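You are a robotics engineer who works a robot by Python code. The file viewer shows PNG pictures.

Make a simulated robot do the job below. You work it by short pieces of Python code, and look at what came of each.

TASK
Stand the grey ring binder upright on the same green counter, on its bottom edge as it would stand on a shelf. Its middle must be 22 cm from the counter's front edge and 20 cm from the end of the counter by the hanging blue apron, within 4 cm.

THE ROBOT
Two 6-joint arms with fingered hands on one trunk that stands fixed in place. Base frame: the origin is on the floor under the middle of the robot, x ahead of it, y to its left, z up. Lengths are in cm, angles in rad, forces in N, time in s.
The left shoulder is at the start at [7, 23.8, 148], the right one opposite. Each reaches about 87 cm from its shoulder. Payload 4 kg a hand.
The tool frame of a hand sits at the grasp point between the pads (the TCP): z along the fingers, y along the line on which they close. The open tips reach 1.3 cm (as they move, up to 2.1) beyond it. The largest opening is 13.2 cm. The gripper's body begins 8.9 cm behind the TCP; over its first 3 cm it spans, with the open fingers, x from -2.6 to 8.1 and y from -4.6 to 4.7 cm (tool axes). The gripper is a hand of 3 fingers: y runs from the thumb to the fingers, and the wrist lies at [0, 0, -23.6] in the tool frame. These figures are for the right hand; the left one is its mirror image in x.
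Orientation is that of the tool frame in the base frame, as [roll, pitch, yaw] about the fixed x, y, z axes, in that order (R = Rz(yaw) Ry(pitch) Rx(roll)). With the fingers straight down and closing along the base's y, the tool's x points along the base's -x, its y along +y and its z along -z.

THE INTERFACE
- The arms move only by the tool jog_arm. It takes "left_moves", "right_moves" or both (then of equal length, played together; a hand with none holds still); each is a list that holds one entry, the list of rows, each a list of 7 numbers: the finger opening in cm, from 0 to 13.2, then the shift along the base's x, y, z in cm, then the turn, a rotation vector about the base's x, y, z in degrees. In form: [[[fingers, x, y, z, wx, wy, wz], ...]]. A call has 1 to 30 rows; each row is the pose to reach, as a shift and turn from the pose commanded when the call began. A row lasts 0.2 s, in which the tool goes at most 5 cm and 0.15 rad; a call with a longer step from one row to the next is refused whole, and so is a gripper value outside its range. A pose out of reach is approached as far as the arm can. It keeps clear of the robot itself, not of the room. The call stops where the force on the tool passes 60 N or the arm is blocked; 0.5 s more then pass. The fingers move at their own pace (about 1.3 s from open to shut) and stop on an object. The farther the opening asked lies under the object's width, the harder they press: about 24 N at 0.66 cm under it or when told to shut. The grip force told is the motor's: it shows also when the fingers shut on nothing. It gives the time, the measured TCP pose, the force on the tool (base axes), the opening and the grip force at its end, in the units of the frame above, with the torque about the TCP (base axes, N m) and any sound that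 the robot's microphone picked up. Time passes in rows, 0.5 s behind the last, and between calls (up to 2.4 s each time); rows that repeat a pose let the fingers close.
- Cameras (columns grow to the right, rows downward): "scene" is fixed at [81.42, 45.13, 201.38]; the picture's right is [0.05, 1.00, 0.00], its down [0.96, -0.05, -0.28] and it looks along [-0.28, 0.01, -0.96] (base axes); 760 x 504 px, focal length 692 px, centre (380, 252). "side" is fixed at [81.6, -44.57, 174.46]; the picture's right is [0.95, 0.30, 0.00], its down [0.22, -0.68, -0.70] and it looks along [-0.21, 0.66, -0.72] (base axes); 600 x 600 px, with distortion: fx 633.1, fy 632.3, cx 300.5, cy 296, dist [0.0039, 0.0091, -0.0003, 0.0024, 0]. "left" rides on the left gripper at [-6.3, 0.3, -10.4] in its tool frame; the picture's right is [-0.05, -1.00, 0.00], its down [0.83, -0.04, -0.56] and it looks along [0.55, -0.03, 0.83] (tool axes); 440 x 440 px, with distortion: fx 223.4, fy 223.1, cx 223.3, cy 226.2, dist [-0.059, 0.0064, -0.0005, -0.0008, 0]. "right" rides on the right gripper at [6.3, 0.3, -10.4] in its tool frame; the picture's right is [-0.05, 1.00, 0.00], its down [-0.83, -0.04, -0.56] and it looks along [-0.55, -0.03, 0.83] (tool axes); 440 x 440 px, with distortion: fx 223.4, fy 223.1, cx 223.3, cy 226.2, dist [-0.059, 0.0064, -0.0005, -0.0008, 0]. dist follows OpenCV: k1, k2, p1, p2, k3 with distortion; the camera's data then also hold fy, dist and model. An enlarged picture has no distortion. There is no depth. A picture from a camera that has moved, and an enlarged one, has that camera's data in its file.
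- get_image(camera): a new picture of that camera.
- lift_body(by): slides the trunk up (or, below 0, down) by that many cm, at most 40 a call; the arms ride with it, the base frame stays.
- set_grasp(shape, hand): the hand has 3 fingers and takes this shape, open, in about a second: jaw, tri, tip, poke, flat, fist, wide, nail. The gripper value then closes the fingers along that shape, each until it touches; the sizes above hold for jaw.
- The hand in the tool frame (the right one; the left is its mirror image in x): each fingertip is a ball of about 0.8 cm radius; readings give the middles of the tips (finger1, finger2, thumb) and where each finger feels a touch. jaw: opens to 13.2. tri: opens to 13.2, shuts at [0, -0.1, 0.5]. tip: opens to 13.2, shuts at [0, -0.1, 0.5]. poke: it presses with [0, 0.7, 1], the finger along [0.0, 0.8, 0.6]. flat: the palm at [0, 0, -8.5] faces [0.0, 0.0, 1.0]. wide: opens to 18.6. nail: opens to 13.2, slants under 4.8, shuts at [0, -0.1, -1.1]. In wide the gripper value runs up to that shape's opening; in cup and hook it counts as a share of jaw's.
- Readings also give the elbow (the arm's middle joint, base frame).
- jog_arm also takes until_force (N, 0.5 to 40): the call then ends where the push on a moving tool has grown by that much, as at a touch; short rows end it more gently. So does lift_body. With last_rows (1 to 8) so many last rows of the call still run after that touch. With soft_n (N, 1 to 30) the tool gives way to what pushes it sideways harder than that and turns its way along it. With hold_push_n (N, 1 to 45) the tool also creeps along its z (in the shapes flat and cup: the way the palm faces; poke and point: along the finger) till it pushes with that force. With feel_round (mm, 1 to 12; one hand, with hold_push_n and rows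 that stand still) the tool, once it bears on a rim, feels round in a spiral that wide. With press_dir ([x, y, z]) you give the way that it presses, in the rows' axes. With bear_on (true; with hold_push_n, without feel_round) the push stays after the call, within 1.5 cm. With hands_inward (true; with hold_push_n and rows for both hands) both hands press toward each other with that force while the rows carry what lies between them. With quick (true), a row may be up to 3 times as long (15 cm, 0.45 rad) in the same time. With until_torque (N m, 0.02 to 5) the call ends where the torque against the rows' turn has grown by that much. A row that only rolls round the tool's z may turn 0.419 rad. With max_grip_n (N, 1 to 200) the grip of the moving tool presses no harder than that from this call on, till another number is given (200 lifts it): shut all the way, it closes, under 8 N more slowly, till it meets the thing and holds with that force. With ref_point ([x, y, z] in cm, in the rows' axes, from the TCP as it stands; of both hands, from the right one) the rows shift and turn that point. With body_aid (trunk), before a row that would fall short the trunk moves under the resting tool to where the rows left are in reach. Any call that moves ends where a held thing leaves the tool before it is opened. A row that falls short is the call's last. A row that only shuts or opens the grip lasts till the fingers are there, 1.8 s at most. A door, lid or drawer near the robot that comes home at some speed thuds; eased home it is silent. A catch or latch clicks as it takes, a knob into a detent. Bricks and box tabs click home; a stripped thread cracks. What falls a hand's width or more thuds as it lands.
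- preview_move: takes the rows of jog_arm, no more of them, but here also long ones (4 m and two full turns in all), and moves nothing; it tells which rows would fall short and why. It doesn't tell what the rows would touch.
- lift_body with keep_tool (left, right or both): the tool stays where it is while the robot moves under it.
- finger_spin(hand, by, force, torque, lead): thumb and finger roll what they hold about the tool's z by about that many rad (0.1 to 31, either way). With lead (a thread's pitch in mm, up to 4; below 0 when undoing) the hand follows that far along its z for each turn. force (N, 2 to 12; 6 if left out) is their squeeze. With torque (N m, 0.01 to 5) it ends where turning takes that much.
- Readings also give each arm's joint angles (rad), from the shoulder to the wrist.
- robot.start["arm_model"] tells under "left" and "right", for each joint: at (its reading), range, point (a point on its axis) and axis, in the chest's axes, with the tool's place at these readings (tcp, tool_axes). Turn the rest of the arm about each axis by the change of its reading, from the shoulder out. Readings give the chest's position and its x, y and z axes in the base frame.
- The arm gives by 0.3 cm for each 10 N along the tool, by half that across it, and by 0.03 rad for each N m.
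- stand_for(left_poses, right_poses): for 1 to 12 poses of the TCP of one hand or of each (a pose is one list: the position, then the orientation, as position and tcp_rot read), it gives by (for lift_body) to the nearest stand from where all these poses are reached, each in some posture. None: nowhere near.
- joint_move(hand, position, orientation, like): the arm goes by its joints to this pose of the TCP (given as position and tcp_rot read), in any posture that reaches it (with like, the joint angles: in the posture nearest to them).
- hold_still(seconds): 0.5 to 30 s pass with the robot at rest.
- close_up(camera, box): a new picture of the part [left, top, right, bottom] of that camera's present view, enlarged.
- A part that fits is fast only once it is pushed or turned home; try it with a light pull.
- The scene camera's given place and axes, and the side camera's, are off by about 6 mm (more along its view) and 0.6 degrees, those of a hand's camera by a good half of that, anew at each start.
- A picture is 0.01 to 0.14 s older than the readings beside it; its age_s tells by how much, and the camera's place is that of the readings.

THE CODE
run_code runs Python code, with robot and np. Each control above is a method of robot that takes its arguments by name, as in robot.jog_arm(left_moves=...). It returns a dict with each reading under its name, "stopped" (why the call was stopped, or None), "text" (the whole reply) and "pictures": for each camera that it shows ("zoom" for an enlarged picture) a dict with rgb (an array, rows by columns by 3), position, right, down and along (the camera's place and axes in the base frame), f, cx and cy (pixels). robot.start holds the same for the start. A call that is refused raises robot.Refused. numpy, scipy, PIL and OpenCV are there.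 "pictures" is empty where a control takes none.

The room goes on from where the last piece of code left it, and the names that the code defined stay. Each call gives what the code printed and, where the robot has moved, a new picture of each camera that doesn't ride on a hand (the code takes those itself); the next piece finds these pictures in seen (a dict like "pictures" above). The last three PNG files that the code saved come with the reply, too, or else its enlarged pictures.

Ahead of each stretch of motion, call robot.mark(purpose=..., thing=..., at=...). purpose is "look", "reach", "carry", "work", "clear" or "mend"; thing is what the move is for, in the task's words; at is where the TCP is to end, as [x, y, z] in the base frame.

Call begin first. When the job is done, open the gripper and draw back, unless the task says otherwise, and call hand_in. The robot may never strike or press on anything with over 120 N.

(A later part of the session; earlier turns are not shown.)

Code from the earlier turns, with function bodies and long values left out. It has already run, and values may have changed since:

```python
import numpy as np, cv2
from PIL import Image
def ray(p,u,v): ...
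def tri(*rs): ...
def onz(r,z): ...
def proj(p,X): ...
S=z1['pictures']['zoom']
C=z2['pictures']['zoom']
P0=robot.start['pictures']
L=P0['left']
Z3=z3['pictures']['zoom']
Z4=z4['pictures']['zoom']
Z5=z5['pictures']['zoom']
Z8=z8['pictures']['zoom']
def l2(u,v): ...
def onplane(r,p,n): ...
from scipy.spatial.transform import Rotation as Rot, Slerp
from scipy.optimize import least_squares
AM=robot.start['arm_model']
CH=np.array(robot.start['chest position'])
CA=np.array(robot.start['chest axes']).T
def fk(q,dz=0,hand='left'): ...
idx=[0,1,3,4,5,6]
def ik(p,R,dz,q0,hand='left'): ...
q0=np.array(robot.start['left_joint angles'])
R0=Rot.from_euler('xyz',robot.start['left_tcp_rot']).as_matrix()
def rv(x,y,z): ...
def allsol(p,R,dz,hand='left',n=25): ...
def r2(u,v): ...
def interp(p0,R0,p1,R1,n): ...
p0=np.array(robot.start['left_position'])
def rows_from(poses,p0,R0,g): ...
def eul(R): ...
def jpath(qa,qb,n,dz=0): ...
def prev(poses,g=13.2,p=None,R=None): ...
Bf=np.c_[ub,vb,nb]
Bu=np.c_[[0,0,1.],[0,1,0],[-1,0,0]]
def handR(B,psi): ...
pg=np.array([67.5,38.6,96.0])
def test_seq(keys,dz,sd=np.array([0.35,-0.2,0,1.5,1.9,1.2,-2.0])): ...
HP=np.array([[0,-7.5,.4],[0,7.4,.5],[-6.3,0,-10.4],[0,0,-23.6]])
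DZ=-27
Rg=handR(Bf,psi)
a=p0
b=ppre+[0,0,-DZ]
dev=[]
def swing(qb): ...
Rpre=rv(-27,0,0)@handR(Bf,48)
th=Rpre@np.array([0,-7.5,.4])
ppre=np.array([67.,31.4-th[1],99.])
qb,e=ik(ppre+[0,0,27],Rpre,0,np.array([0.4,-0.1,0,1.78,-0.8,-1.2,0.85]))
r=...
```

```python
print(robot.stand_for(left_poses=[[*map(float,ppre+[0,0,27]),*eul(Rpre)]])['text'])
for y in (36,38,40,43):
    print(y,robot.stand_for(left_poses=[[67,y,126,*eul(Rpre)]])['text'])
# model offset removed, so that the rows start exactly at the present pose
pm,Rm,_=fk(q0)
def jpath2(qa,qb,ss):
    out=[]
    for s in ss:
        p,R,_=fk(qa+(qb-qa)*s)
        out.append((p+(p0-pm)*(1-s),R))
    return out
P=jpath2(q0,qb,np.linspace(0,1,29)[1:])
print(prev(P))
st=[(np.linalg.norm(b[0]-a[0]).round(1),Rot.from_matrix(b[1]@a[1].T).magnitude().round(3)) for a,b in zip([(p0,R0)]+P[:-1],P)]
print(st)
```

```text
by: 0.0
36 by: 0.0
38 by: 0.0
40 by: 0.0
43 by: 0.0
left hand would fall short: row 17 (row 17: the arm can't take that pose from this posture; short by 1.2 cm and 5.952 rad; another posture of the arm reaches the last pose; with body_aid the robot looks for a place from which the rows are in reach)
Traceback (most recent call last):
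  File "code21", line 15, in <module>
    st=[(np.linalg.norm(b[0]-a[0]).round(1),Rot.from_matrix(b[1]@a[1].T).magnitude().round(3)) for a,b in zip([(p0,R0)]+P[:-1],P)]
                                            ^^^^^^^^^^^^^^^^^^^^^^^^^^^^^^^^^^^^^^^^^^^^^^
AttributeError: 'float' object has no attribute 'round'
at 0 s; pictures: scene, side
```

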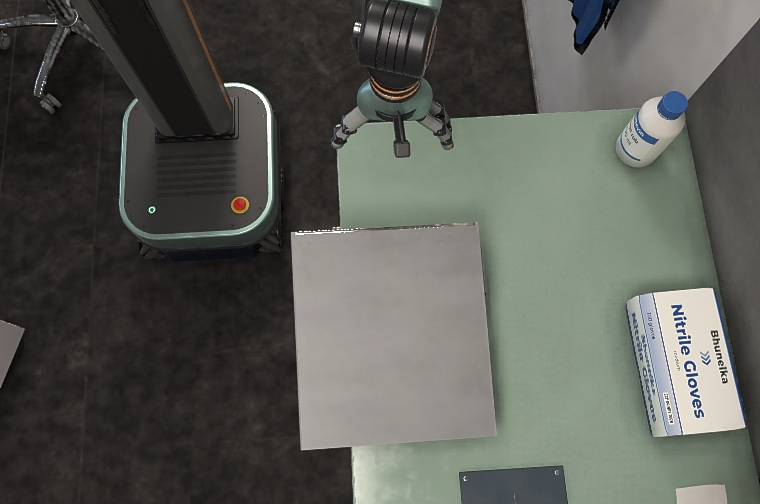

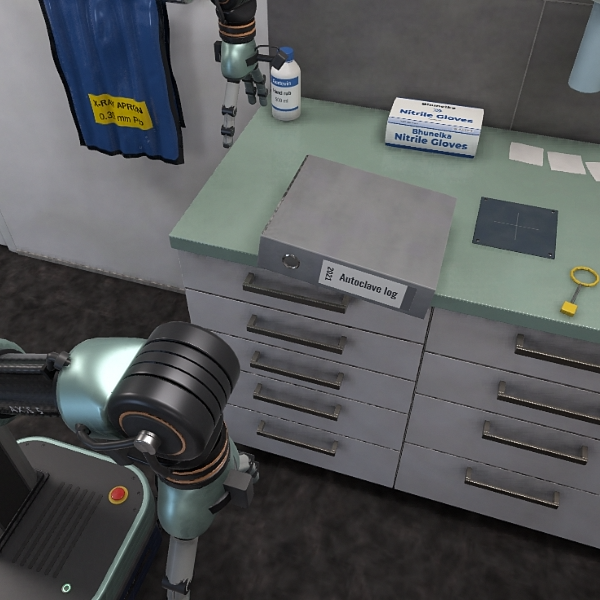

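```python
from scipy.interpolate import CubicSpline
m=AM['left'];PT=np.array(m['point']);AX=np.array(m['axis']);AT=np.array(m['at'])
def fkb(Q):
    n=len(Q);R=np.tile(np.eye(3),(n,1,1));t=np.zeros((n,3))
    for i in idx:
        a=AX[i]/np.linalg.norm(AX[i])
        Ri=Rot.from_rotvec(np.outer(Q[:,i]-AT[i],a)).as_matrix()
        t=t+np.einsum('nij,nj->ni',R,PT[i]-Ri@PT[i]);R=R@Ri
    return (R@np.array(m['tcp'])+t)@CA.T+CH, CA@R@np.array(m['tool_axes']).T
rg=np.array(m['range'])
def optpath(qa,qb,K=6,N=41,wq=6,wr=25):
    s=np.linspace(0,1,K+2);ss=np.linspace(0,1,N)
    def Qof(x):
        W=np.zeros((K+2,7));W[0]=qa;W[-1]=qb;W[1:-1][:,idx]=x.reshape(K,6)
        return CubicSpline(s,W,bc_type='natural')(ss)
    def f(x):
        Q=Qof(x);P,R=fkb(Q)
        dR=Rot.from_matrix(R[1:]@R[:-1].transpose(0,2,1)).as_rotvec()
        return np.r_[np.diff(P,axis=0).ravel(),wr*dR.ravel(),wq*np.diff(Q,axis=0).ravel(),
            30*np.maximum(0,Q[:,idx]-rg[idx,1]+.25).ravel(),30*np.maximum(0,rg[idx,0]+.3-Q[:,idx]).ravel(),np.maximum(0,114.5-P[:,2])]
    x0=np.array([(qa+(qb-qa)*t)[idx] for t in s[1:-1]]).ravel()
    return Qof(least_squares(f,x0,max_nfev=80).x)
res={}
for nm,dz,sd in (('A2',-27,[0.41,-0.08,0,1.78,-0.71,-1.19,0.85]),('A1',-20,[0.41,-0.08,0,1.78,2.4,1.19,-2.3])):
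    qe,e=ik(ppre+[0,0,-dz],Rpre,0,np.array(sd))
    Q=optpath(q0,qe);P,R=fkb(Q);res[nm]=Q
    print(nm,'len',np.linalg.norm(np.diff(P,axis=0),axis=1).sum().round(1),'rot',Rot.from_matrix(R[1:]@R[:-1].transpose(0,2,1)).magnitude().sum().round(2))
    for k in range(0,41,4): print(Q[k].round(2),P[k].round(),R[k][:,2].round(2))
```

```text
A2 len 34.8 rot 5.1
[-0.3   1.58  0.    1.87 -1.65  1.28 -1.26] [ 40.  50. 115.] [ 0. -0. -1.]
[-0.17  1.45  0.    1.7  -1.38  1.37 -1.11] [ 41.  47. 116.] [ 0.02 -0.33 -0.95]
[-0.07  1.31  0.    1.53 -1.16  1.42 -0.91] [ 43.  44. 118.] [ 0.11 -0.62 -0.78]
[-0.03  1.18  0.    1.41 -0.95  1.37 -0.66] [ 46.  42. 119.] [ 0.27 -0.79 -0.54]
[-0.07  1.08  0.    1.39 -0.72  1.19 -0.43] [ 50.  40. 120.] [ 0.48 -0.83 -0.29]
[-0.12  0.97  0.    1.46 -0.52  0.91 -0.22] [ 54.  39. 121.] [ 0.68 -0.73 -0.06]
[-0.14  0.82  0.    1.6  -0.4   0.54 -0.01] [ 58.  37. 122.] [ 0.86 -0.5   0.07]
[-0.12  0.62  0.    1.77 -0.38  0.09  0.2 ] [ 62.  36. 123.] [ 0.98 -0.19  0.09]
[-0.02  0.32  0.    1.88 -0.49 -0.34  0.38] [ 64.  35. 124.] [0.99 0.15 0.03]
[ 0.16  0.06  0.    1.87 -0.62 -0.76  0.59] [ 66.  35. 125.] [ 0.89  0.42 -0.16]
[ 0.41 -0.08  0.    1.78 -0.71 -1.19  0.85] [ 67.  35. 126.] [ 0.73  0.56 -0.41]
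A1 len 33.0 rot 5.1
[-0.3   1.58  0.    1.87 -1.65  1.28 -1.26] [ 40.  50. 115.] [ 0. -0. -1.]
[-0.19  1.44  0.    1.64 -1.31  1.35 -1.25] [ 41.  47. 116.] [ 0.03 -0.39 -0.92]
[-0.12  1.28  0.    1.43 -1.01  1.41 -1.19] [ 43.  45. 117.] [ 0.15 -0.71 -0.68]
[-0.11  1.13  0.    1.27 -0.73  1.41 -1.07] [ 45.  43. 118.] [ 0.34 -0.87 -0.35]
[-0.15  0.97  0.    1.24 -0.42  1.29 -0.95] [ 48.  42. 118.] [ 0.56 -0.83  0.01]
[-0.2   0.79  0.    1.31 -0.13  1.09 -0.88] [ 51.  40. 119.] [ 0.75 -0.6   0.29]
[-0.21  0.58  0.    1.45  0.17  0.83 -0.89] [ 54.  39. 119.] [ 0.87 -0.24  0.43]
[-0.17  0.34  0.    1.59  0.6   0.57 -1.11] [ 57.  38. 119.] [0.91 0.13 0.39]
[-0.06  0.09  0.    1.67  1.27  0.5  -1.63] [ 60.  37. 119.] [0.88 0.43 0.21]
[ 0.11 -0.05  0.    1.68  1.92  0.68 -2.04] [ 64.  36. 119.] [ 0.81  0.58 -0.07]
[ 0.32 -0.07  0.    1.67  2.38  1.04 -2.15] [ 67.  35. 119.] [ 0.73  0.56 -0.41]
at 0 s; pictures: none, as the robot has not moved
```

```python
DZ=-19
qe,e=ik(ppre+[0,0,-DZ],Rpre,0,res['A1'][-1])
Q=optpath(q0,qe)
def rows_unwrap(poses,p,R,g):
    gs=g if hasattr(g,'__len__') else [g]*len(poses)
    out=[];last=np.zeros(3)
    for (pp,RR),gg in zip(poses,gs):
        v=Rot.from_matrix(RR@R.T).as_rotvec();a=np.linalg.norm(v)
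        if a>1e-6:
            v2=v*(a-2*np.pi)/a
            if np.linalg.norm(v2-last)<np.linalg.norm(v-last): v=v2
        last=v
        out.append([float(gg),*map(float,np.array(pp)-p),*map(float,np.degrees(v))])
    return out
cs=CubicSpline(np.linspace(0,1,len(Q)),Q)
sf=np.linspace(0,1,401);Pf,Rf=fkb(cs(sf))
arc=np.r_[0,np.cumsum(Rot.from_matrix(Rf[1:]@Rf[:-1].transpose(0,2,1)).magnitude())]
N=36
ss=np.interp(np.linspace(0,arc[-1],N+1)[1:],arc,sf)
Pp,Rp=fkb(cs(ss));Pp=Pp+np.outer(1-ss,p0-pm)
path=list(zip(Pp,Rp))
rows=rows_unwrap(path,p0,R0,13.2)
A_=np.array(rows);print(arc[-1]/N,np.linalg.norm(np.diff(np.radians(A_[:,4:]),axis=0),axis=1).round(2),np.linalg.norm(A_[:,4:],axis=1).round())
print(robot.preview_move(left_moves=[rows[:24]+rows[25::2]])['text'])
print(cs(ss)[::3].round(2))
print('lowest hand point',min((p+R@h)[2] for p,R in path for h in HP))
```

```text
0.1415348987853469 [0.14 0.14 0.14 0.14 0.14 0.14 0.14 0.14 0.14 0.14 0.14 0.14 0.14 0.14
 0.14 0.14 0.14 0.14 0.14 0.14 0.14 0.14 0.14 0.15 0.15 0.15 0.16 0.16
 0.17 0.18 0.19 0.2  0.21 0.23 0.27] [  8.  16.  24.  32.  40.  49.  57.  65.  73.  81.  89.  97. 105. 113.
 121. 129. 137. 145. 153. 161. 170. 178. 186. 194. 202. 209. 217. 225.
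 233. 241. 248. 256. 263. 271. 279. 286.]
every row is in reach
left fingertips at the last pose, as now bent (base frame): [[68.8, 37.6, 124.7], [67.2, 39.3, 124.1], [66.0, 31.4, 111.4]]
[[-0.26  1.54  0.    1.8  -1.55  1.3  -1.26]
 [-0.18  1.42  0.    1.62 -1.28  1.36 -1.25]
 [-0.12  1.29  0.    1.44 -1.04  1.41 -1.19]
 [-0.1   1.17  0.    1.3  -0.82  1.42 -1.1 ]
 [-0.12  1.04  0.    1.23 -0.58  1.36 -1.  ]
 [-0.16  0.91  0.    1.24 -0.34  1.24 -0.92]
 [-0.19  0.75  0.    1.31 -0.1   1.06 -0.87]
 [-0.21  0.58  0.    1.42  0.14  0.85 -0.88]
 [-0.18  0.38  0.    1.55  0.47  0.62 -1.03]
 [-0.11  0.17  0.    1.63  0.99  0.5  -1.4 ]
 [ 0.02 -0.    0.    1.66  1.61  0.56 -1.86]
 [ 0.19 -0.07  0.    1.66  2.1   0.8  -2.08]]
lowest hand point 108.37546753638281
at 0 s; pictures: scene, side
```

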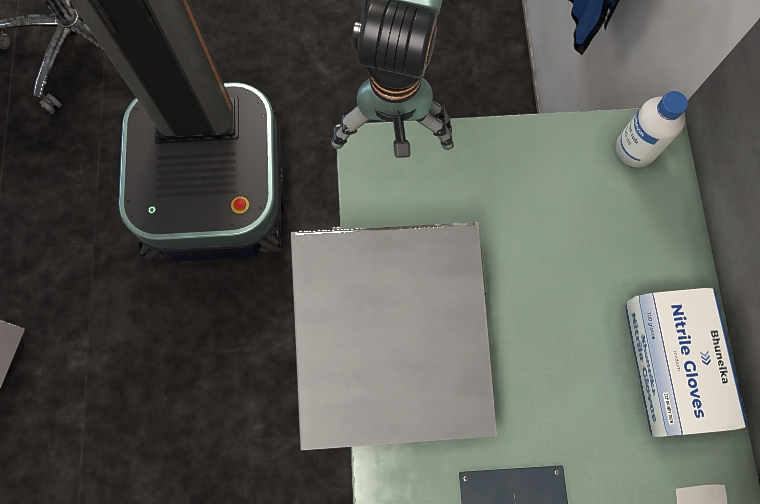

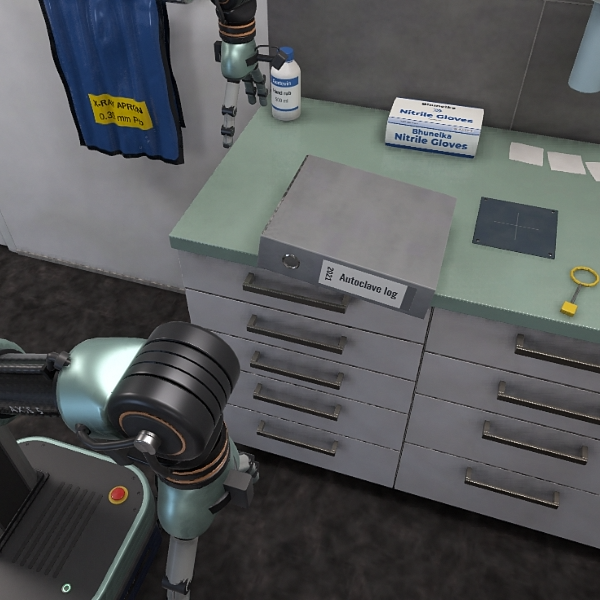

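```python
def save(p,name,s=2): Image.fromarray(p['rgb']).resize((p['rgb'].shape[1]*s,p['rgb'].shape[0]*s),Image.LANCZOS).save(name)
robot.mark(purpose='reach',thing='grey ring binder',at=[float(a) for a in pg])
r=robot.jog_arm(left_moves=[rows[:20]])
print(r['text']);qplan=cs(ss[19]);print(qplan.round(2))
Hm=robot.get_image(camera='left')['pictures']['left'];save(Hm,'hm.png')
if r['stopped'] is None and np.abs(np.array(r['left_joint angles'])-qplan).max()<0.2:
    r=robot.jog_arm(left_moves=[rows_unwrap(path[20:],path[19][0],path[19][1],13.2)])
    print(r['text'])
    H1=robot.get_image(camera='left')['pictures']['left'];save(H1,'h1.png')
```

```text
t: 5.3
left_position: [51.86, 39.71, 118.66]
left_tcp_rot: [-0.141, -1.193, 2.771]
left_force: [0.8, 1.1, 0.0]
left_wrist_torque: [0.0, 0.01, -0.01]
left_finger_gap: 13.17
left_finger_force: 0.0
left_shape: jaw
left_fingertips: [[-1.23, 7.37, 0.53], [1.24, 7.38, 0.51], [-0.06, -7.51, 0.45]]
left_joint angles: [-0.227, 0.71, 0.0, 1.374, 0.0, 0.986, -0.876]
left_elbow: [4.36, 44.49, 123.79]
right_position: [65.66, -23.63, 115.99]
right_tcp_rot: [-3.139, -0.001, 3.141]
right_force: [0.1, 0.0, -0.2]
right_wrist_torque: [-0.02, -0.05, -0.03]
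right_finger_gap: 13.17
right_finger_force: 0.1
right_shape: jaw
right_fingertips: [[1.17, 7.45, 0.56], [-1.28, 7.48, 0.52], [-0.02, -7.47, 0.34]]
right_joint angles: [0.946, 0.0, 0.0, 0.979, -0.002, -1.925, -1.571]
right_elbow: [34.7, -23.45, 131.75]
left joints allow a turn about the tool's z of: [2.094, -3.84]
trunk travel left (down, up): [-92.6, 1.4]
chest position: [0.34, 0.26, 147.97]
chest axes: [[1.0, 0.0, -0.0025], [0.0, 1.0, -0.0009], [0.0025, 0.0009, 1.0]]
[-0.2   0.7   0.    1.34 -0.03  1.   -0.86]
t: 9.5
left_position: [66.69, 34.9, 118.12]
left_tcp_rot: [2.002, 0.268, 2.345]
left_force: [0.3, -0.1, -0.3]
left_wrist_torque: [0.0, -0.02, 0.01]
left_finger_gap: 13.17
left_finger_force: 0.0
left_shape: jaw
left_fingertips: [[-1.23, 7.37, 0.53], [1.24, 7.38, 0.51], [-0.06, -7.51, 0.45]]
left_joint angles: [0.288, -0.065, 0.0, 1.688, 2.379, 1.028, -2.145]
left_elbow: [19.03, 21.7, 118.04]
right_position: [65.76, -23.79, 115.96]
right_tcp_rot: [-3.139, -0.001, 3.141]
right_force: [0.1, 0.1, -0.3]
right_wrist_torque: [-0.02, 0.04, -0.04]
right_finger_gap: 13.17
right_finger_force: 0.0
right_shape: jaw
right_fingertips: [[1.17, 7.45, 0.56], [-1.28, 7.48, 0.52], [-0.02, -7.47, 0.34]]
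right_joint angles: [0.944, 0.0, 0.0, 0.986, -0.002, -1.929, -1.571]
right_elbow: [34.71, -23.72, 131.61]
left joints allow a turn about the tool's z of: [0.873, -5.061]
trunk travel left (down, up): [-92.6, 1.4]
chest position: [0.34, 0.15, 147.97]
chest axes: [[1.0, 0.0, -0.0034], [0.0, 1.0, 0.0], [0.0034, 0.0, 1.0]]
at 10 s; pictures: scene, side, hm.png, h1.png
```

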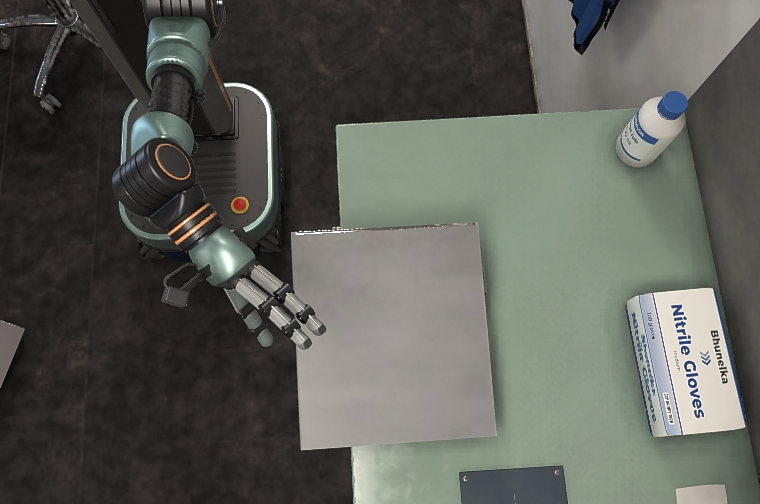

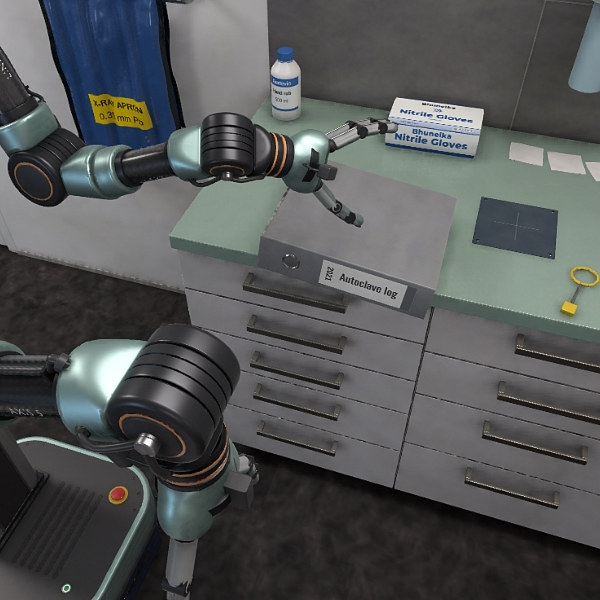

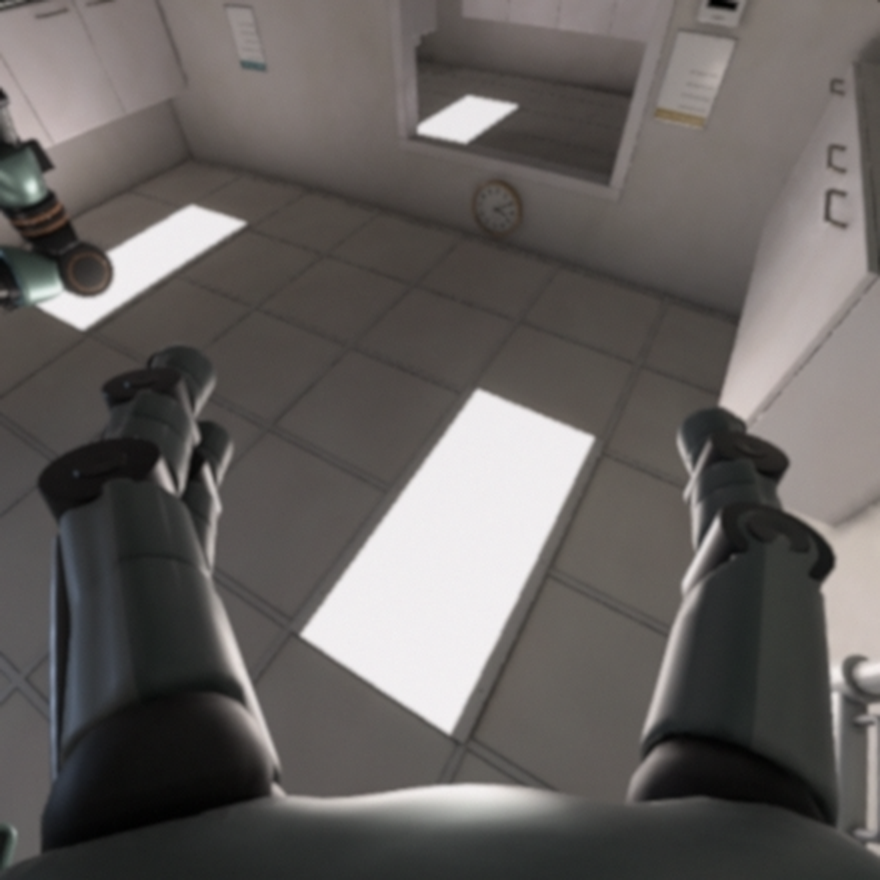

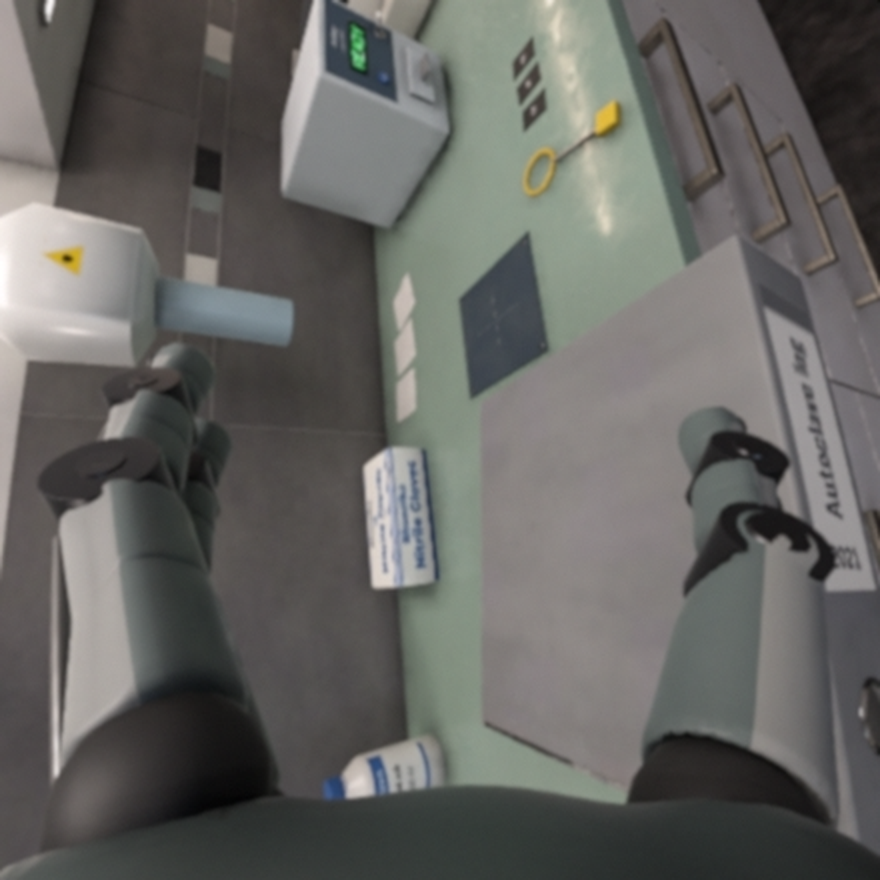

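```python
def pose(r): return np.array(r['left_position']),Rot.from_euler('xyz',r['left_tcp_rot']).as_matrix()
pc,Rc=pose(r)
tips=[pc+Rc@np.array(t) for t in r['left_fingertips']];print(np.round(tips,2))
def h(P,u,v): return ray(P,(u+.5)/2-.5,(v+.5)/2-.5)
print('spine-top',tri(h(H1,738,235),ray(C,204.5,467),ray(S,490,423)),tri(h(H1,738,235),ray(C,204.5,467)))
print('open-top',tri(h(H1,482,403),ray(C,570,440),ray(S,541.5,196)))
print('open-bottom',tri(h(H1,484,722),ray(C,535.5,42),ray(S,168,87)))
print('spine-top low',tri(h(H1,803,277),ray(Z5,203,560)))
print('plate',tri(h(H1,471,398),ray(P0['scene'],563,465)),tri(h(H1,549,349),ray(P0['scene'],460,472)))
print('edge',onz(h(H1,686,265),90.5),onz(h(H1,608,0),90.5))
za=robot.close_up(camera='scene',box=[220,280,350,370])['pictures']['zoom']
zb=robot.close_up(camera='side',box=[310,110,430,230])['pictures']['zoom']
for nm,z in (('za',za),('zb',zb)):
    im=z['rgb'].copy()
    for t in tips:
        u,v=proj(z,t);cv2.circle(im,(int(round(u)),int(round(v))),int(0.8*z['f']/np.linalg.norm(t-z['position'])),(255,0,0),1)
    Image.fromarray(im).save(nm+'.png')
```

```text
[[ 68.87  37.77 124.69]
 [ 67.19  39.46 124.05]
 [ 66.08  31.62 111.38]]
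spine-top (array([80.29, 34.14, 97.77]), [0.62, 0.53, 0.39]) (array([80.4 , 34.07, 96.92]), [0.47, 0.47])
open-top (array([79.92, 62.54, 96.4 ]), [0.45, 0.27, 0.36])
open-bottom (array([ 48.73,  61.83, 100.96]), [0.2, 0.1, 0.26])
spine-top low (array([79.24, 34.12, 89.96]), [0.38, 0.38])
plate (array([84.74, 73.19, 90.04]), [0.14, 0.14]) (array([84.88, 57.38, 89.9 ]), [0.25, 0.25])
edge [84.15 40.8  90.5 ] [115.52  40.71  90.5 ]
at 10 s; pictures: za.png, zb.png
```

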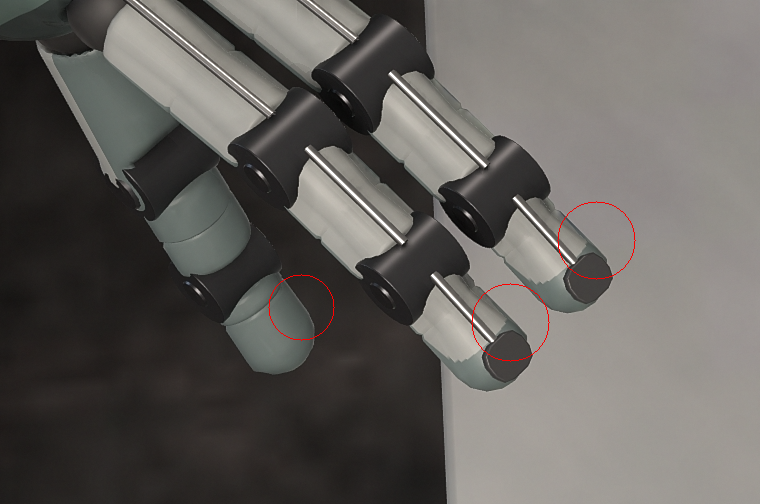

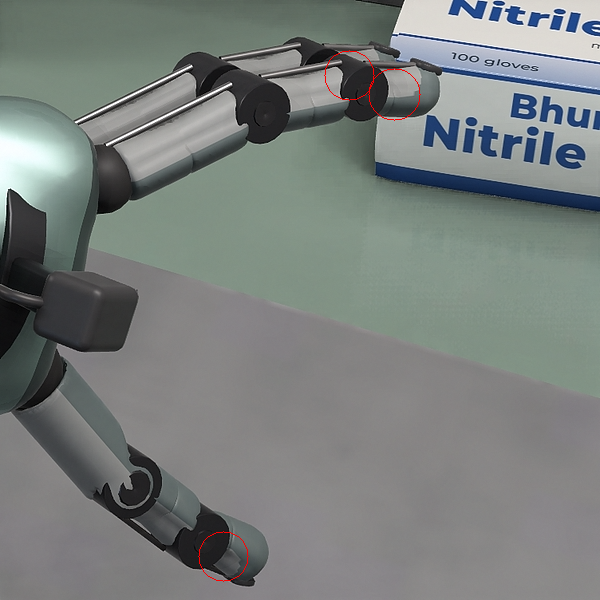

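```python
obs={'thumb':((276,338),(242,549),tips[2]),'f1':((490,355),(414,90),tips[0])}
for k,(a,b,t) in obs.items():
    X,e=tri(ray(za,*a),ray(zb,*b));print(k,X,e,(X-t).round(2))
# bundle adjustment with priors on the three camera mounts
def adj(P,c):
    R=Rot.from_rotvec(np.radians(c[3:6])).as_matrix();Q=dict(P)
    M=np.c_[P['right'],P['down'],P['along']];M2=M@R
    Q['position']=np.array(P['position'])+M@c[:3];Q['right'],Q['down'],Q['along']=M2.T
    return Q
def hp(u,v): return ((u+.5)/2-.5,(v+.5)/2-.5)
SC,SI=P0['scene'],P0['side']
O=[('sb',[(0,Z4,(36,480)),(1,Z3,(370,216)),(2,L,hp(812,141))]),
('st',[(0,C,(204.5,467)),(1,S,(490,423)),(2,H1,hp(738,235))]),
('ot',[(0,C,(570,440)),(1,S,(541.5,196)),(2,H1,hp(482,403))]),
('ob',[(0,Z4,(626,448)),(1,Z8,(421,77)),(2,L,hp(177,102)),(2,H1,hp(484,722))]),
('sbl',[(1,Z3,(357,320)),(2,L,hp(724,162))]),
('stl',[(1,Z5,(203,560)),(2,H1,hp(803,277))]),
('corner',[(0,Z4,(178,142)),(1,Z3,(63,217)),(2,L,hp(534,436))]),
('pl1',[(0,SC,(563,465)),(1,Z5,(417,100)),(2,H1,hp(471,398))]),
('pl2',[(0,SC,(460,472)),(1,Z5,(383,273)),(2,H1,hp(549,349))])]
Kn=[(tips[2],[(0,za,(276,338)),(1,zb,(242,549))]),(tips[0],[(0,za,(490,355)),(1,zb,(414,90))]),(tips[1],[(0,za,(571,276))])]
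def resid(x):
    c=x[:18].reshape(3,6);X=x[18:].reshape(-1,3);out=[]
    for (n,ob),P in zip(O,X):
        for ci,p,uv in ob:
            o,d=ray(adj(p,c[ci]),*uv);out+=list(np.cross(P-o,d)/0.15)
    for P,ob in Kn:
        for ci,p,uv in ob:
            o,d=ray(adj(p,c[ci]),*uv);out+=list(np.cross(P-o,d)/0.15)
    out+=list((c/np.array([[.45,.45,.8,.4,.4,.4]]*2+[[.25,.25,.35,.25,.25,.25]])).ravel())
    return np.array(out)
X0=np.array([tri(*[ray(p,*uv) for ci,p,uv in ob])[0] for n,ob in O])
s=least_squares(resid,np.r_[np.zeros(18),X0.ravel()])
CC=s.x[:18].reshape(3,6);print(CC.round(2),s.cost)
PTS={n:P for (n,_),P in zip(O,s.x[18:].reshape(-1,3))}
for n,P in PTS.items(): print(n,P.round(2))
zc=PTS['corner'][2]
for z in (90,90.3):
  print('front',[onz(ray(adj(p,CC[ci]),*uv),z) for ci,p,uv in [(0,Z4,(192,468)),(0,SC,(353,500)),(1,Z5,(243,463)),(2,H1,hp(686,265)),(2,L,hp(583,155))]])
  print('end',[onz(ray(adj(p,CC[ci]),*uv),z) for ci,p,uv in [(0,Z4,(758,110)),(0,SC,(636,108)),(1,Z3,(215,0)),(2,L,hp(0,413))]])
```

```text
thumb [ 66.83  31.16 112.19] [0.07, 0.07] [ 0.75 -0.46  0.81]
f1 [ 69.52  37.4  125.16] [0.04, 0.04] [ 0.65 -0.37  0.47]
[[ 0.13 -0.31  0.65  0.14  0.24  0.43]
 [-0.26  0.13 -0.26 -0.07 -0.21 -0.06]
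 [-0.13  0.02 -0.21 -0.15  0.05 -0.12]] 4.405837938597633
sb [ 48.36  34.03 101.72]
st [79.85 34.24 97.58]
ot [79.49 62.71 96.19]
ob [ 48.04  62.42 100.47]
sbl [47.38 33.75 94.15]
stl [78.93 33.87 90.  ]
corner [25.07 41.03 89.89]
pl1 [84.4  73.31 90.12]
pl2 [84.48 57.5  90.02]
front [array([44.33, 40.98, 90.  ]), array([87.5 , 41.04, 90.  ]), array([79.69, 40.93, 90.  ]), array([84.48, 41.06, 90.  ]), array([47.12, 41.22, 90.  ])]
end [array([25.05, 73.63, 90.  ]), array([24.89, 94.36, 90.  ]), array([24.9 , 64.97, 90.  ]), array([25.03, 90.99, 90.  ])]
front [array([44.43, 40.99, 90.3 ]), array([87.48, 41.05, 90.3 ]), array([79.7 , 40.63, 90.3 ]), array([84.3 , 40.92, 90.3 ]), array([47.11, 41.3 , 90.3 ])]
end [array([25.2 , 73.55, 90.3 ]), array([25.05, 94.22, 90.3 ]), array([25.1 , 64.58, 90.3 ]), array([25.22, 90.64, 90.3 ])]
at 10 s; pictures: none, as the robot has not moved
```

```python
b0=(PTS['sb']+PTS['sbl'])/2;b1=(PTS['st']+PTS['stl'])/2
ub=(b1-b0)/np.linalg.norm(b1-b0)
vb=np.array([-0.01,1,-0.022]);vb-=ub*(vb@ub);vb/=np.linalg.norm(vb);nb=np.cross(ub,vb);Bf=np.c_[ub,vb,nb]
psi=35;Rg=handR(Bf,psi);Ru=handR(Bu,psi)
pg=b0+21*ub+4.85*vb;print(pg)
robot.mark(purpose='reach',thing='grey ring binder',at=[float(a) for a in pg])
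r=robot.lift_body(by=-19)
print(r['text'])
H2=robot.get_image(camera='left')['pictures']['left'];save(H2,'h2.png')
zc1=robot.close_up(camera='side',box=[240,190,460,360])['pictures']['zoom'];save(zc1,'s2.png',1)
```

```text
[68.65046652 38.84583059 95.08816179]
t: 12.4
left_position: [66.63, 34.98, 99.29]
left_tcp_rot: [2.002, 0.27, 2.345]
left_force: [-0.5, -0.5, -0.4]
left_wrist_torque: [-0.03, 0.03, -0.02]
left_finger_gap: 13.17
left_finger_force: 0.1
left_shape: jaw
left_fingertips: [[-1.23, 7.37, 0.53], [1.24, 7.38, 0.51], [-0.06, -7.51, 0.45]]
left_joint angles: [0.29, -0.063, 0.0, 1.688, 2.381, 1.03, -2.147]
left_elbow: [19.04, 21.72, 99.24]
right_position: [65.76, -23.75, 97.09]
right_tcp_rot: [-3.139, -0.001, 3.141]
right_force: [0.4, -0.4, -0.3]
right_wrist_torque: [0.04, -0.01, 0.0]
right_finger_gap: 13.17
right_finger_force: 0.0
right_shape: jaw
right_fingertips: [[1.17, 7.45, 0.56], [-1.28, 7.48, 0.52], [-0.02, -7.47, 0.34]]
right_joint angles: [0.946, -0.002, 0.0, 0.983, -0.002, -1.927, -1.571]
right_elbow: [34.4, -23.55, 113.21]
trunk travel left (down, up): [-73.6, 20.4]
chest position: [0.29, 0.01, 128.95]
chest axes: [[1.0, 0.0, -0.0029], [0.0, 1.0, 0.0], [0.0029, 0.0, 1.0]]
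at 12 s; pictures: scene, side, h2.png, s2.png
```

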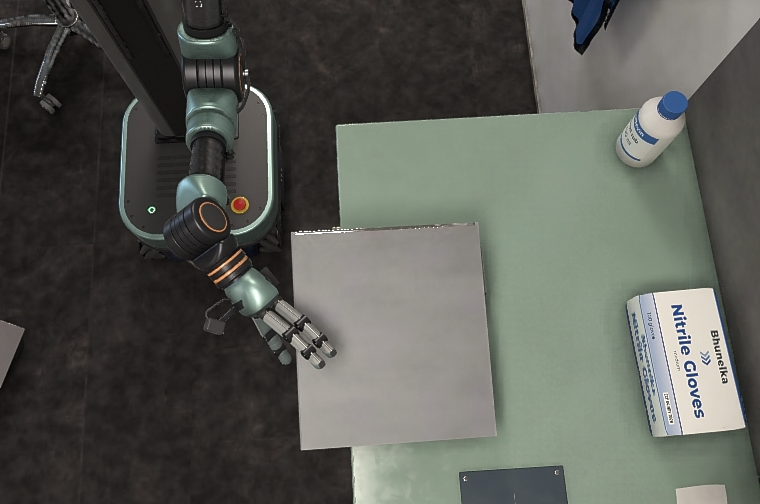

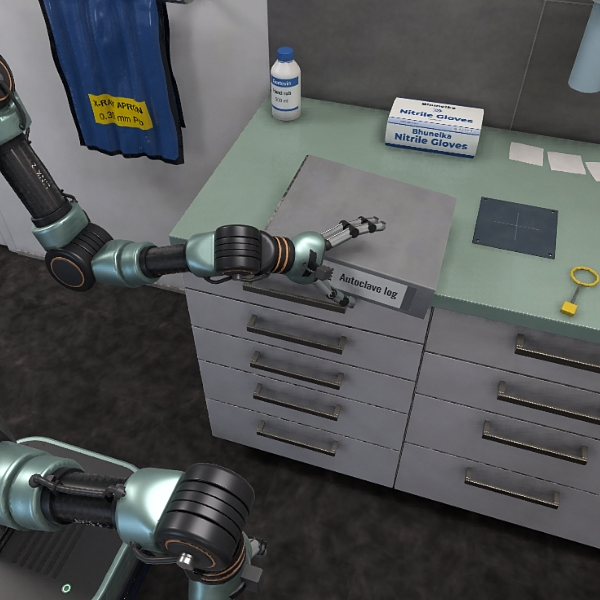

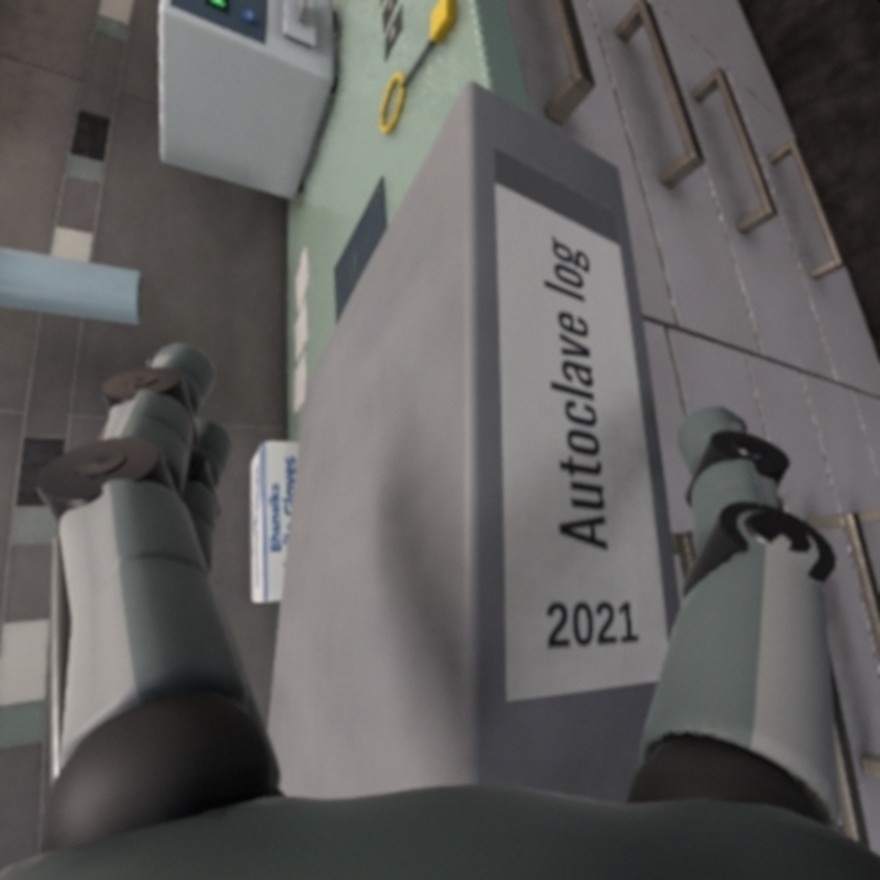

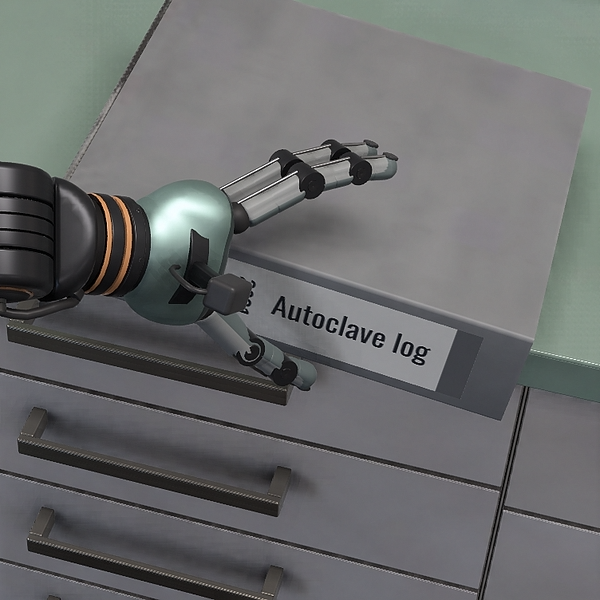

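```python
ZA=adj(za,CC[0]);ZB=adj(zb,CC[1])
for n,a,b in [('f1 base',(92,18),(106,180)),('f1 pip',(288,145),(257,106)),('f1 dip',(414,268),(362,90)),('f1 tip',(490,355),(414,90)),('th j1',(168,172),(137,478)),('th dip',(230,277),(205,535)),('th tip',(276,338),(242,549))]:
    X,e=tri(ray(ZA,*a),ray(ZB,*b));print(n,(Rc.T@(X-pc)).round(2),e)
# thumb base on the plane x_tool=0
o,d=ray(ZB,38,385);X=onplane((o,d),pc,Rc[:,0]);print('th base',(Rc.T@(X-pc)).round(2))
H2a=adj(H2,CC[2]);H1a=adj(H1,CC[2])
print('st',tri(ray(H2a,*hp(474,82)),ray(H1a,*hp(738,235)),ray(adj(C,CC[0]),204.5,467)))
print('stl',tri(ray(H2a,*hp(619,167)),ray(H1a,*hp(803,277)),ray(adj(Z5,CC[1]),203,560)))
print('edges on y=34',[onplane(ray(H2a,*hp(*q)),np.array([0,34.,0]),np.array([0,1.,0])) for q in [(474,82),(472,400),(476,760),(619,167),(650,400),(676,600)]])
zd=robot.close_up(camera='scene',box=[200,260,350,380])
ze=robot.close_up(camera='side',box=[280,205,400,325])
```

```text
f1 base [-1.71  3.   -9.1 ] [0.0, 0.0]
f1 pip [-1.25  5.88 -4.85] [0.17, 0.17]
f1 dip [-1.24  6.99 -1.51] [0.2, 0.2]
f1 tip [-1.16  7.31  0.58] [0.01, 0.01]
th j1 [-0.12 -5.73 -4.31] [0.14, 0.14]
th dip [-0.17 -7.18 -1.32] [0.14, 0.14]
th tip [-0.09 -7.5   0.41] [0.0, 0.0]
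th base [-0.   -3.48 -8.37]
st (array([79.87, 34.21, 97.4 ]), [0.04, 0.06, 0.02])
stl (array([78.93, 33.82, 90.11]), [0.05, 0.08, 0.04])
edges on y=34 [array([79.57, 34.  , 97.55]), array([67.27, 34.  , 99.25]), array([ 58.98,  34.  , 100.17]), array([79.28, 34.  , 89.83]), array([68.09, 34.  , 91.44]), array([61.25, 34.  , 92.16])]
at 12 s; pictures: 082_zoom.png, 083_zoom.png
```

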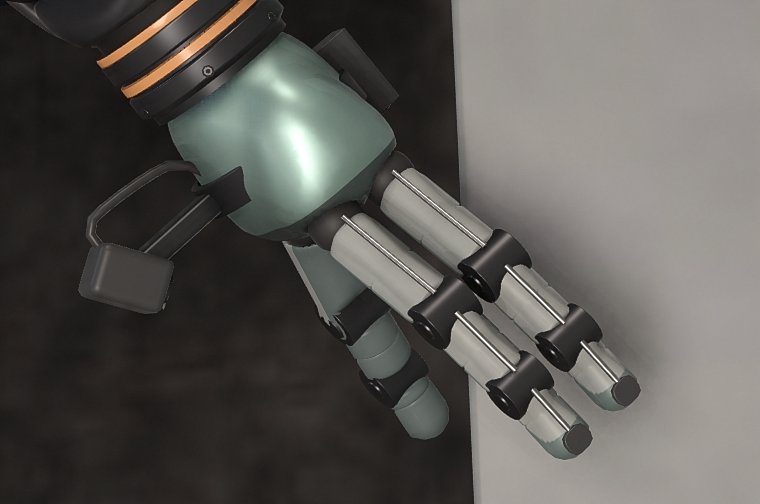

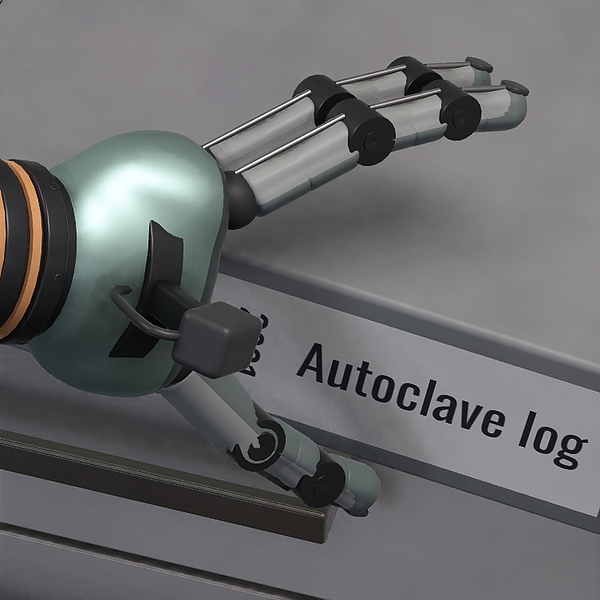

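```python
psi=25;Rg=handR(Bf,psi);Ru=handR(Bu,psi)
hG,dG=19.0,3.7
pg=b0+hG*ub+dG*vb;print(pg)
def handpts(g):
    out=[]
    for xs,sg,J in ((-1.2,1,[(3.0,-9.1),(5.9,-4.85),(7.0,-1.5),(7.38,.52)]),(1.2,1,[(3.0,-9.1),(5.9,-4.85),(7.0,-1.5),(7.38,.52)]),(0,-1,[(3.2,-8.8),(5.73,-4.3),(7.18,-1.3),(7.5,.45)])):
        J=np.array(J);v=J[-1]-J[0];Lf=np.linalg.norm(v)
        a=np.arctan2(v[0],v[1])-np.arcsin((v[0]-(13.2-g)/2)/Lf)
        M=np.array([[np.cos(a),-np.sin(a)],[np.sin(a),np.cos(a)]]);J=J[0]+(J-J[0])@M.T
        for i in range(3):
            for t in np.linspace(0,1,6):
                q_=J[i]+(J[i+1]-J[i])*t;out.append([xs,sg*q_[0],q_[1]])
    return np.array(out)
def boxd(P,lo,hi):
    return np.linalg.norm(np.maximum(0,np.maximum(lo-P,P-hi)),axis=1)
def clear(p,R,g):
    W=p+handpts(g)@R.T;Bq=(W-b0)@Bf
    db=boxd(Bq,np.array([0,0,-3.85]),np.array([31.8,28.4,3.85]))-1.0
    return db[:36].min().round(2),db[36:].min().round(2),(boxd(W,np.array([25,41,0]),np.array([200,100,90])).min()-1).round(2)
pc,Rc=pose(r)
sl=Slerp([0,1],Rot.from_matrix([Rc,Rg]))
n=10;scoop=[];gs=[]
q=np.array(r['left_joint angles'])
for k in range(1,n+1):
    s=k/n;e_=np.sin(s*np.pi/2)
    p=pc+(pg-pc)*np.array([s,s**1.25,1-(1-s)**1.8])
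    R=sl(0.5*s+0.5*e_).as_matrix();g=13.2-2.4*max(0,(s-.4)/.6)
    scoop.append((p,R));gs.append(g)
    q,e=ik(p,R,-19,q);print(p.round(1),round(g,1),clear(p,R,g),q.round(2))
print(robot.preview_move(left_moves=[rows_unwrap(scoop+[(pg+[0,0,8],Rg)],pc,Rc,gs+[8])])['text'])
```

```text
[66.67708927 37.68559436 95.3747523 ]
[66.6 35.1 98.6] 13.2 (np.float64(3.79), np.float64(0.59), np.float64(7.85)) [ 0.31 -0.1   0.    1.61  2.24  1.01 -2.09]
[66.6 35.3 98. ] 13.2 (np.float64(3.33), np.float64(0.22), np.float64(7.11)) [ 0.33 -0.12  0.    1.53  2.1   1.01 -2.02]
[66.6 35.6 97.4] 13.2 (np.float64(2.88), np.float64(0.38), np.float64(6.4)) [ 0.35 -0.14  0.    1.46  1.98  1.02 -1.96]
[66.6 35.8 96.9] 13.2 (np.float64(2.48), np.float64(0.6), np.float64(5.72)) [ 0.37 -0.15  0.    1.37  1.86  1.04 -1.89]
[66.7 36.1 96.5] 12.8 (np.float64(2.04), np.float64(0.5), np.float64(4.94)) [ 0.4  -0.16  0.    1.29  1.77  1.07 -1.82]
[66.7 36.4 96.1] 12.4 (np.float64(1.65), np.float64(0.44), np.float64(4.2)) [ 0.43 -0.16  0.    1.21  1.68  1.1  -1.76]
[66.7 36.7 95.8] 12.0 (np.float64(1.23), np.float64(0.42), np.float64(3.49)) [ 0.46 -0.16  0.    1.12  1.62  1.14 -1.71]
[66.7 37.  95.6] 11.6 (np.float64(0.86), np.float64(0.4), np.float64(2.82)) [ 0.49 -0.15  0.    1.04  1.56  1.17 -1.66]
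[66.7 37.4 95.4] 11.2 (np.float64(0.54), np.float64(0.31), np.float64(2.2)) [ 0.52 -0.15  0.    0.97  1.52  1.2  -1.62]
[66.7 37.7 95.4] 10.8 (np.float64(0.27), np.float64(0.21), np.float64(1.63)) [ 0.55 -0.14  0.    0.91  1.49  1.23 -1.59]
every row is in reach
left fingertips at the last pose, as now bent (base frame): [[69.0, 37.7, 110.4], [66.8, 38.7, 110.7], [66.0, 37.7, 95.8]]
at 12 s; pictures: scene, side
```

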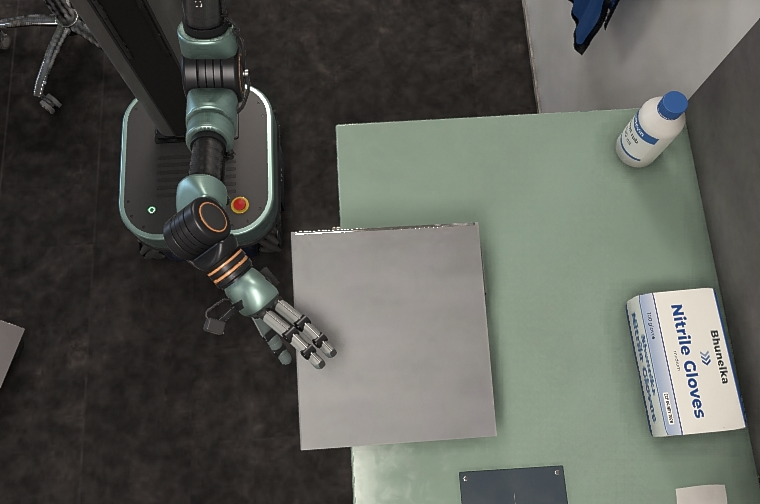

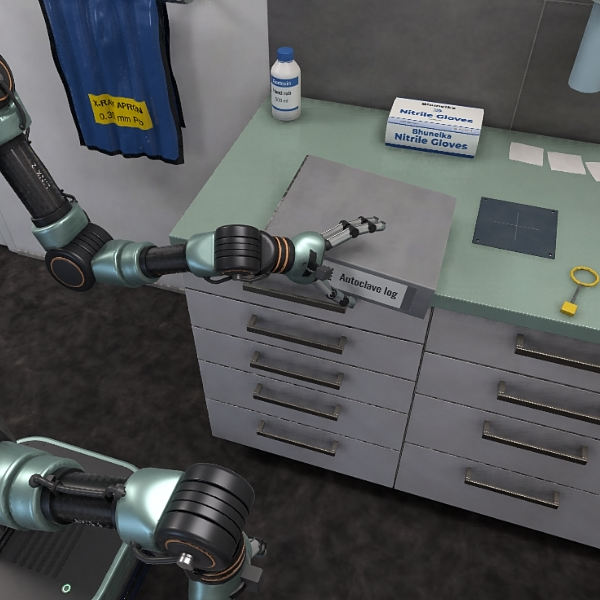

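```python
scoop=[];gs=[]
for k in range(1,n+1):
    s=k/n;e_=np.sin(s*np.pi/2)
    p=pc+(pg-pc)*np.array([s,s**1.35,1-(1-s)**3.2])
    R=sl(0.6*s+0.4*e_).as_matrix();g=13.2-1.2*max(0,(s-.6)/.4)
    scoop.append((p,R));gs.append(g);print(clear(p,R,g),end=' ')
rw=rows_unwrap(scoop,pc,Rc,gs)
t=robot.preview_move(left_moves=[rw])['text'];print(t)
if t.startswith('every row'):
    robot.mark(purpose='reach',thing='grey ring binder',at=[float(a) for a in pg])
    r=robot.jog_arm(left_moves=[rw],until_force=8)
    print(r['text'])
    H3=robot.get_image(camera='left')['pictures']['left'];save(H3,'h3.png')
    save(robot.close_up(camera='side',box=[240,190,460,360])['pictures']['zoom'],'s3.png',1)
    save(robot.close_up(camera='scene',box=[200,260,380,400])['pictures']['zoom'],'c3.png',1)
```

```text
(np.float64(3.38), np.float64(0.69), np.float64(7.83)) (np.float64(2.68), np.float64(0.78), np.float64(7.15)) (np.float64(2.17), np.float64(1.11), np.float64(6.52)) (np.float64(1.77), np.float64(1.22), np.float64(5.86)) (np.float64(1.53), np.float64(1.23), np.float64(5.21)) (np.float64(1.32), np.float64(1.19), np.float64(4.55)) (np.float64(1.09), np.float64(1.01), np.float64(3.83)) (np.float64(0.9), np.float64(0.84), np.float64(3.13)) (np.float64(0.71), np.float64(0.66), np.float64(2.47)) (np.float64(0.51), np.float64(0.45), np.float64(1.83)) every row is in reach
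left fingertips at the last pose, as now bent (base frame): [[69.0, 37.7, 102.4], [66.8, 38.7, 102.7], [66.0, 37.7, 87.8]]
t: 15.4
left_position: [66.68, 37.37, 95.29]
left_tcp_rot: [1.645, -0.103, 2.707]
left_force: [-0.6, -0.7, 0.2]
left_wrist_torque: [0.01, 0.0, -0.01]
left_finger_gap: 12.32
left_finger_force: 0.1
left_shape: jaw
left_fingertips: [[-1.16, 6.54, 0.66], [1.18, 6.49, 0.66], [0.01, -6.39, 0.74]]
left_joint angles: [0.531, -0.147, 0.0, 0.939, 1.487, 1.225, -1.595]
left_elbow: [25.51, 18.88, 103.1]
right_position: [65.68, -23.73, 97.09]
right_tcp_rot: [-3.139, -0.001, 3.141]
right_force: [0.5, -0.2, -0.3]
right_wrist_torque: [-0.02, 0.01, -0.02]
right_finger_gap: 13.17
right_finger_force: 0.1
right_shape: jaw
right_fingertips: [[1.17, 7.45, 0.56], [-1.28, 7.48, 0.52], [-0.02, -7.47, 0.34]]
right_joint angles: [0.942, -0.002, 0.0, 0.988, -0.002, -1.929, -1.571]
right_elbow: [34.69, -24.13, 112.72]
left joints allow a turn about the tool's z of: [1.396, -4.538]
trunk travel left (down, up): [-73.6, 20.4]
chest position: [0.35, 0.01, 128.92]
chest axes: [[1.0, 0.0, -0.0035], [0.0, 1.0, 0.0001], [0.0035, -0.0001, 1.0]]
at 15 s; pictures: scene, side, h3.png, s3.png, c3.png
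```

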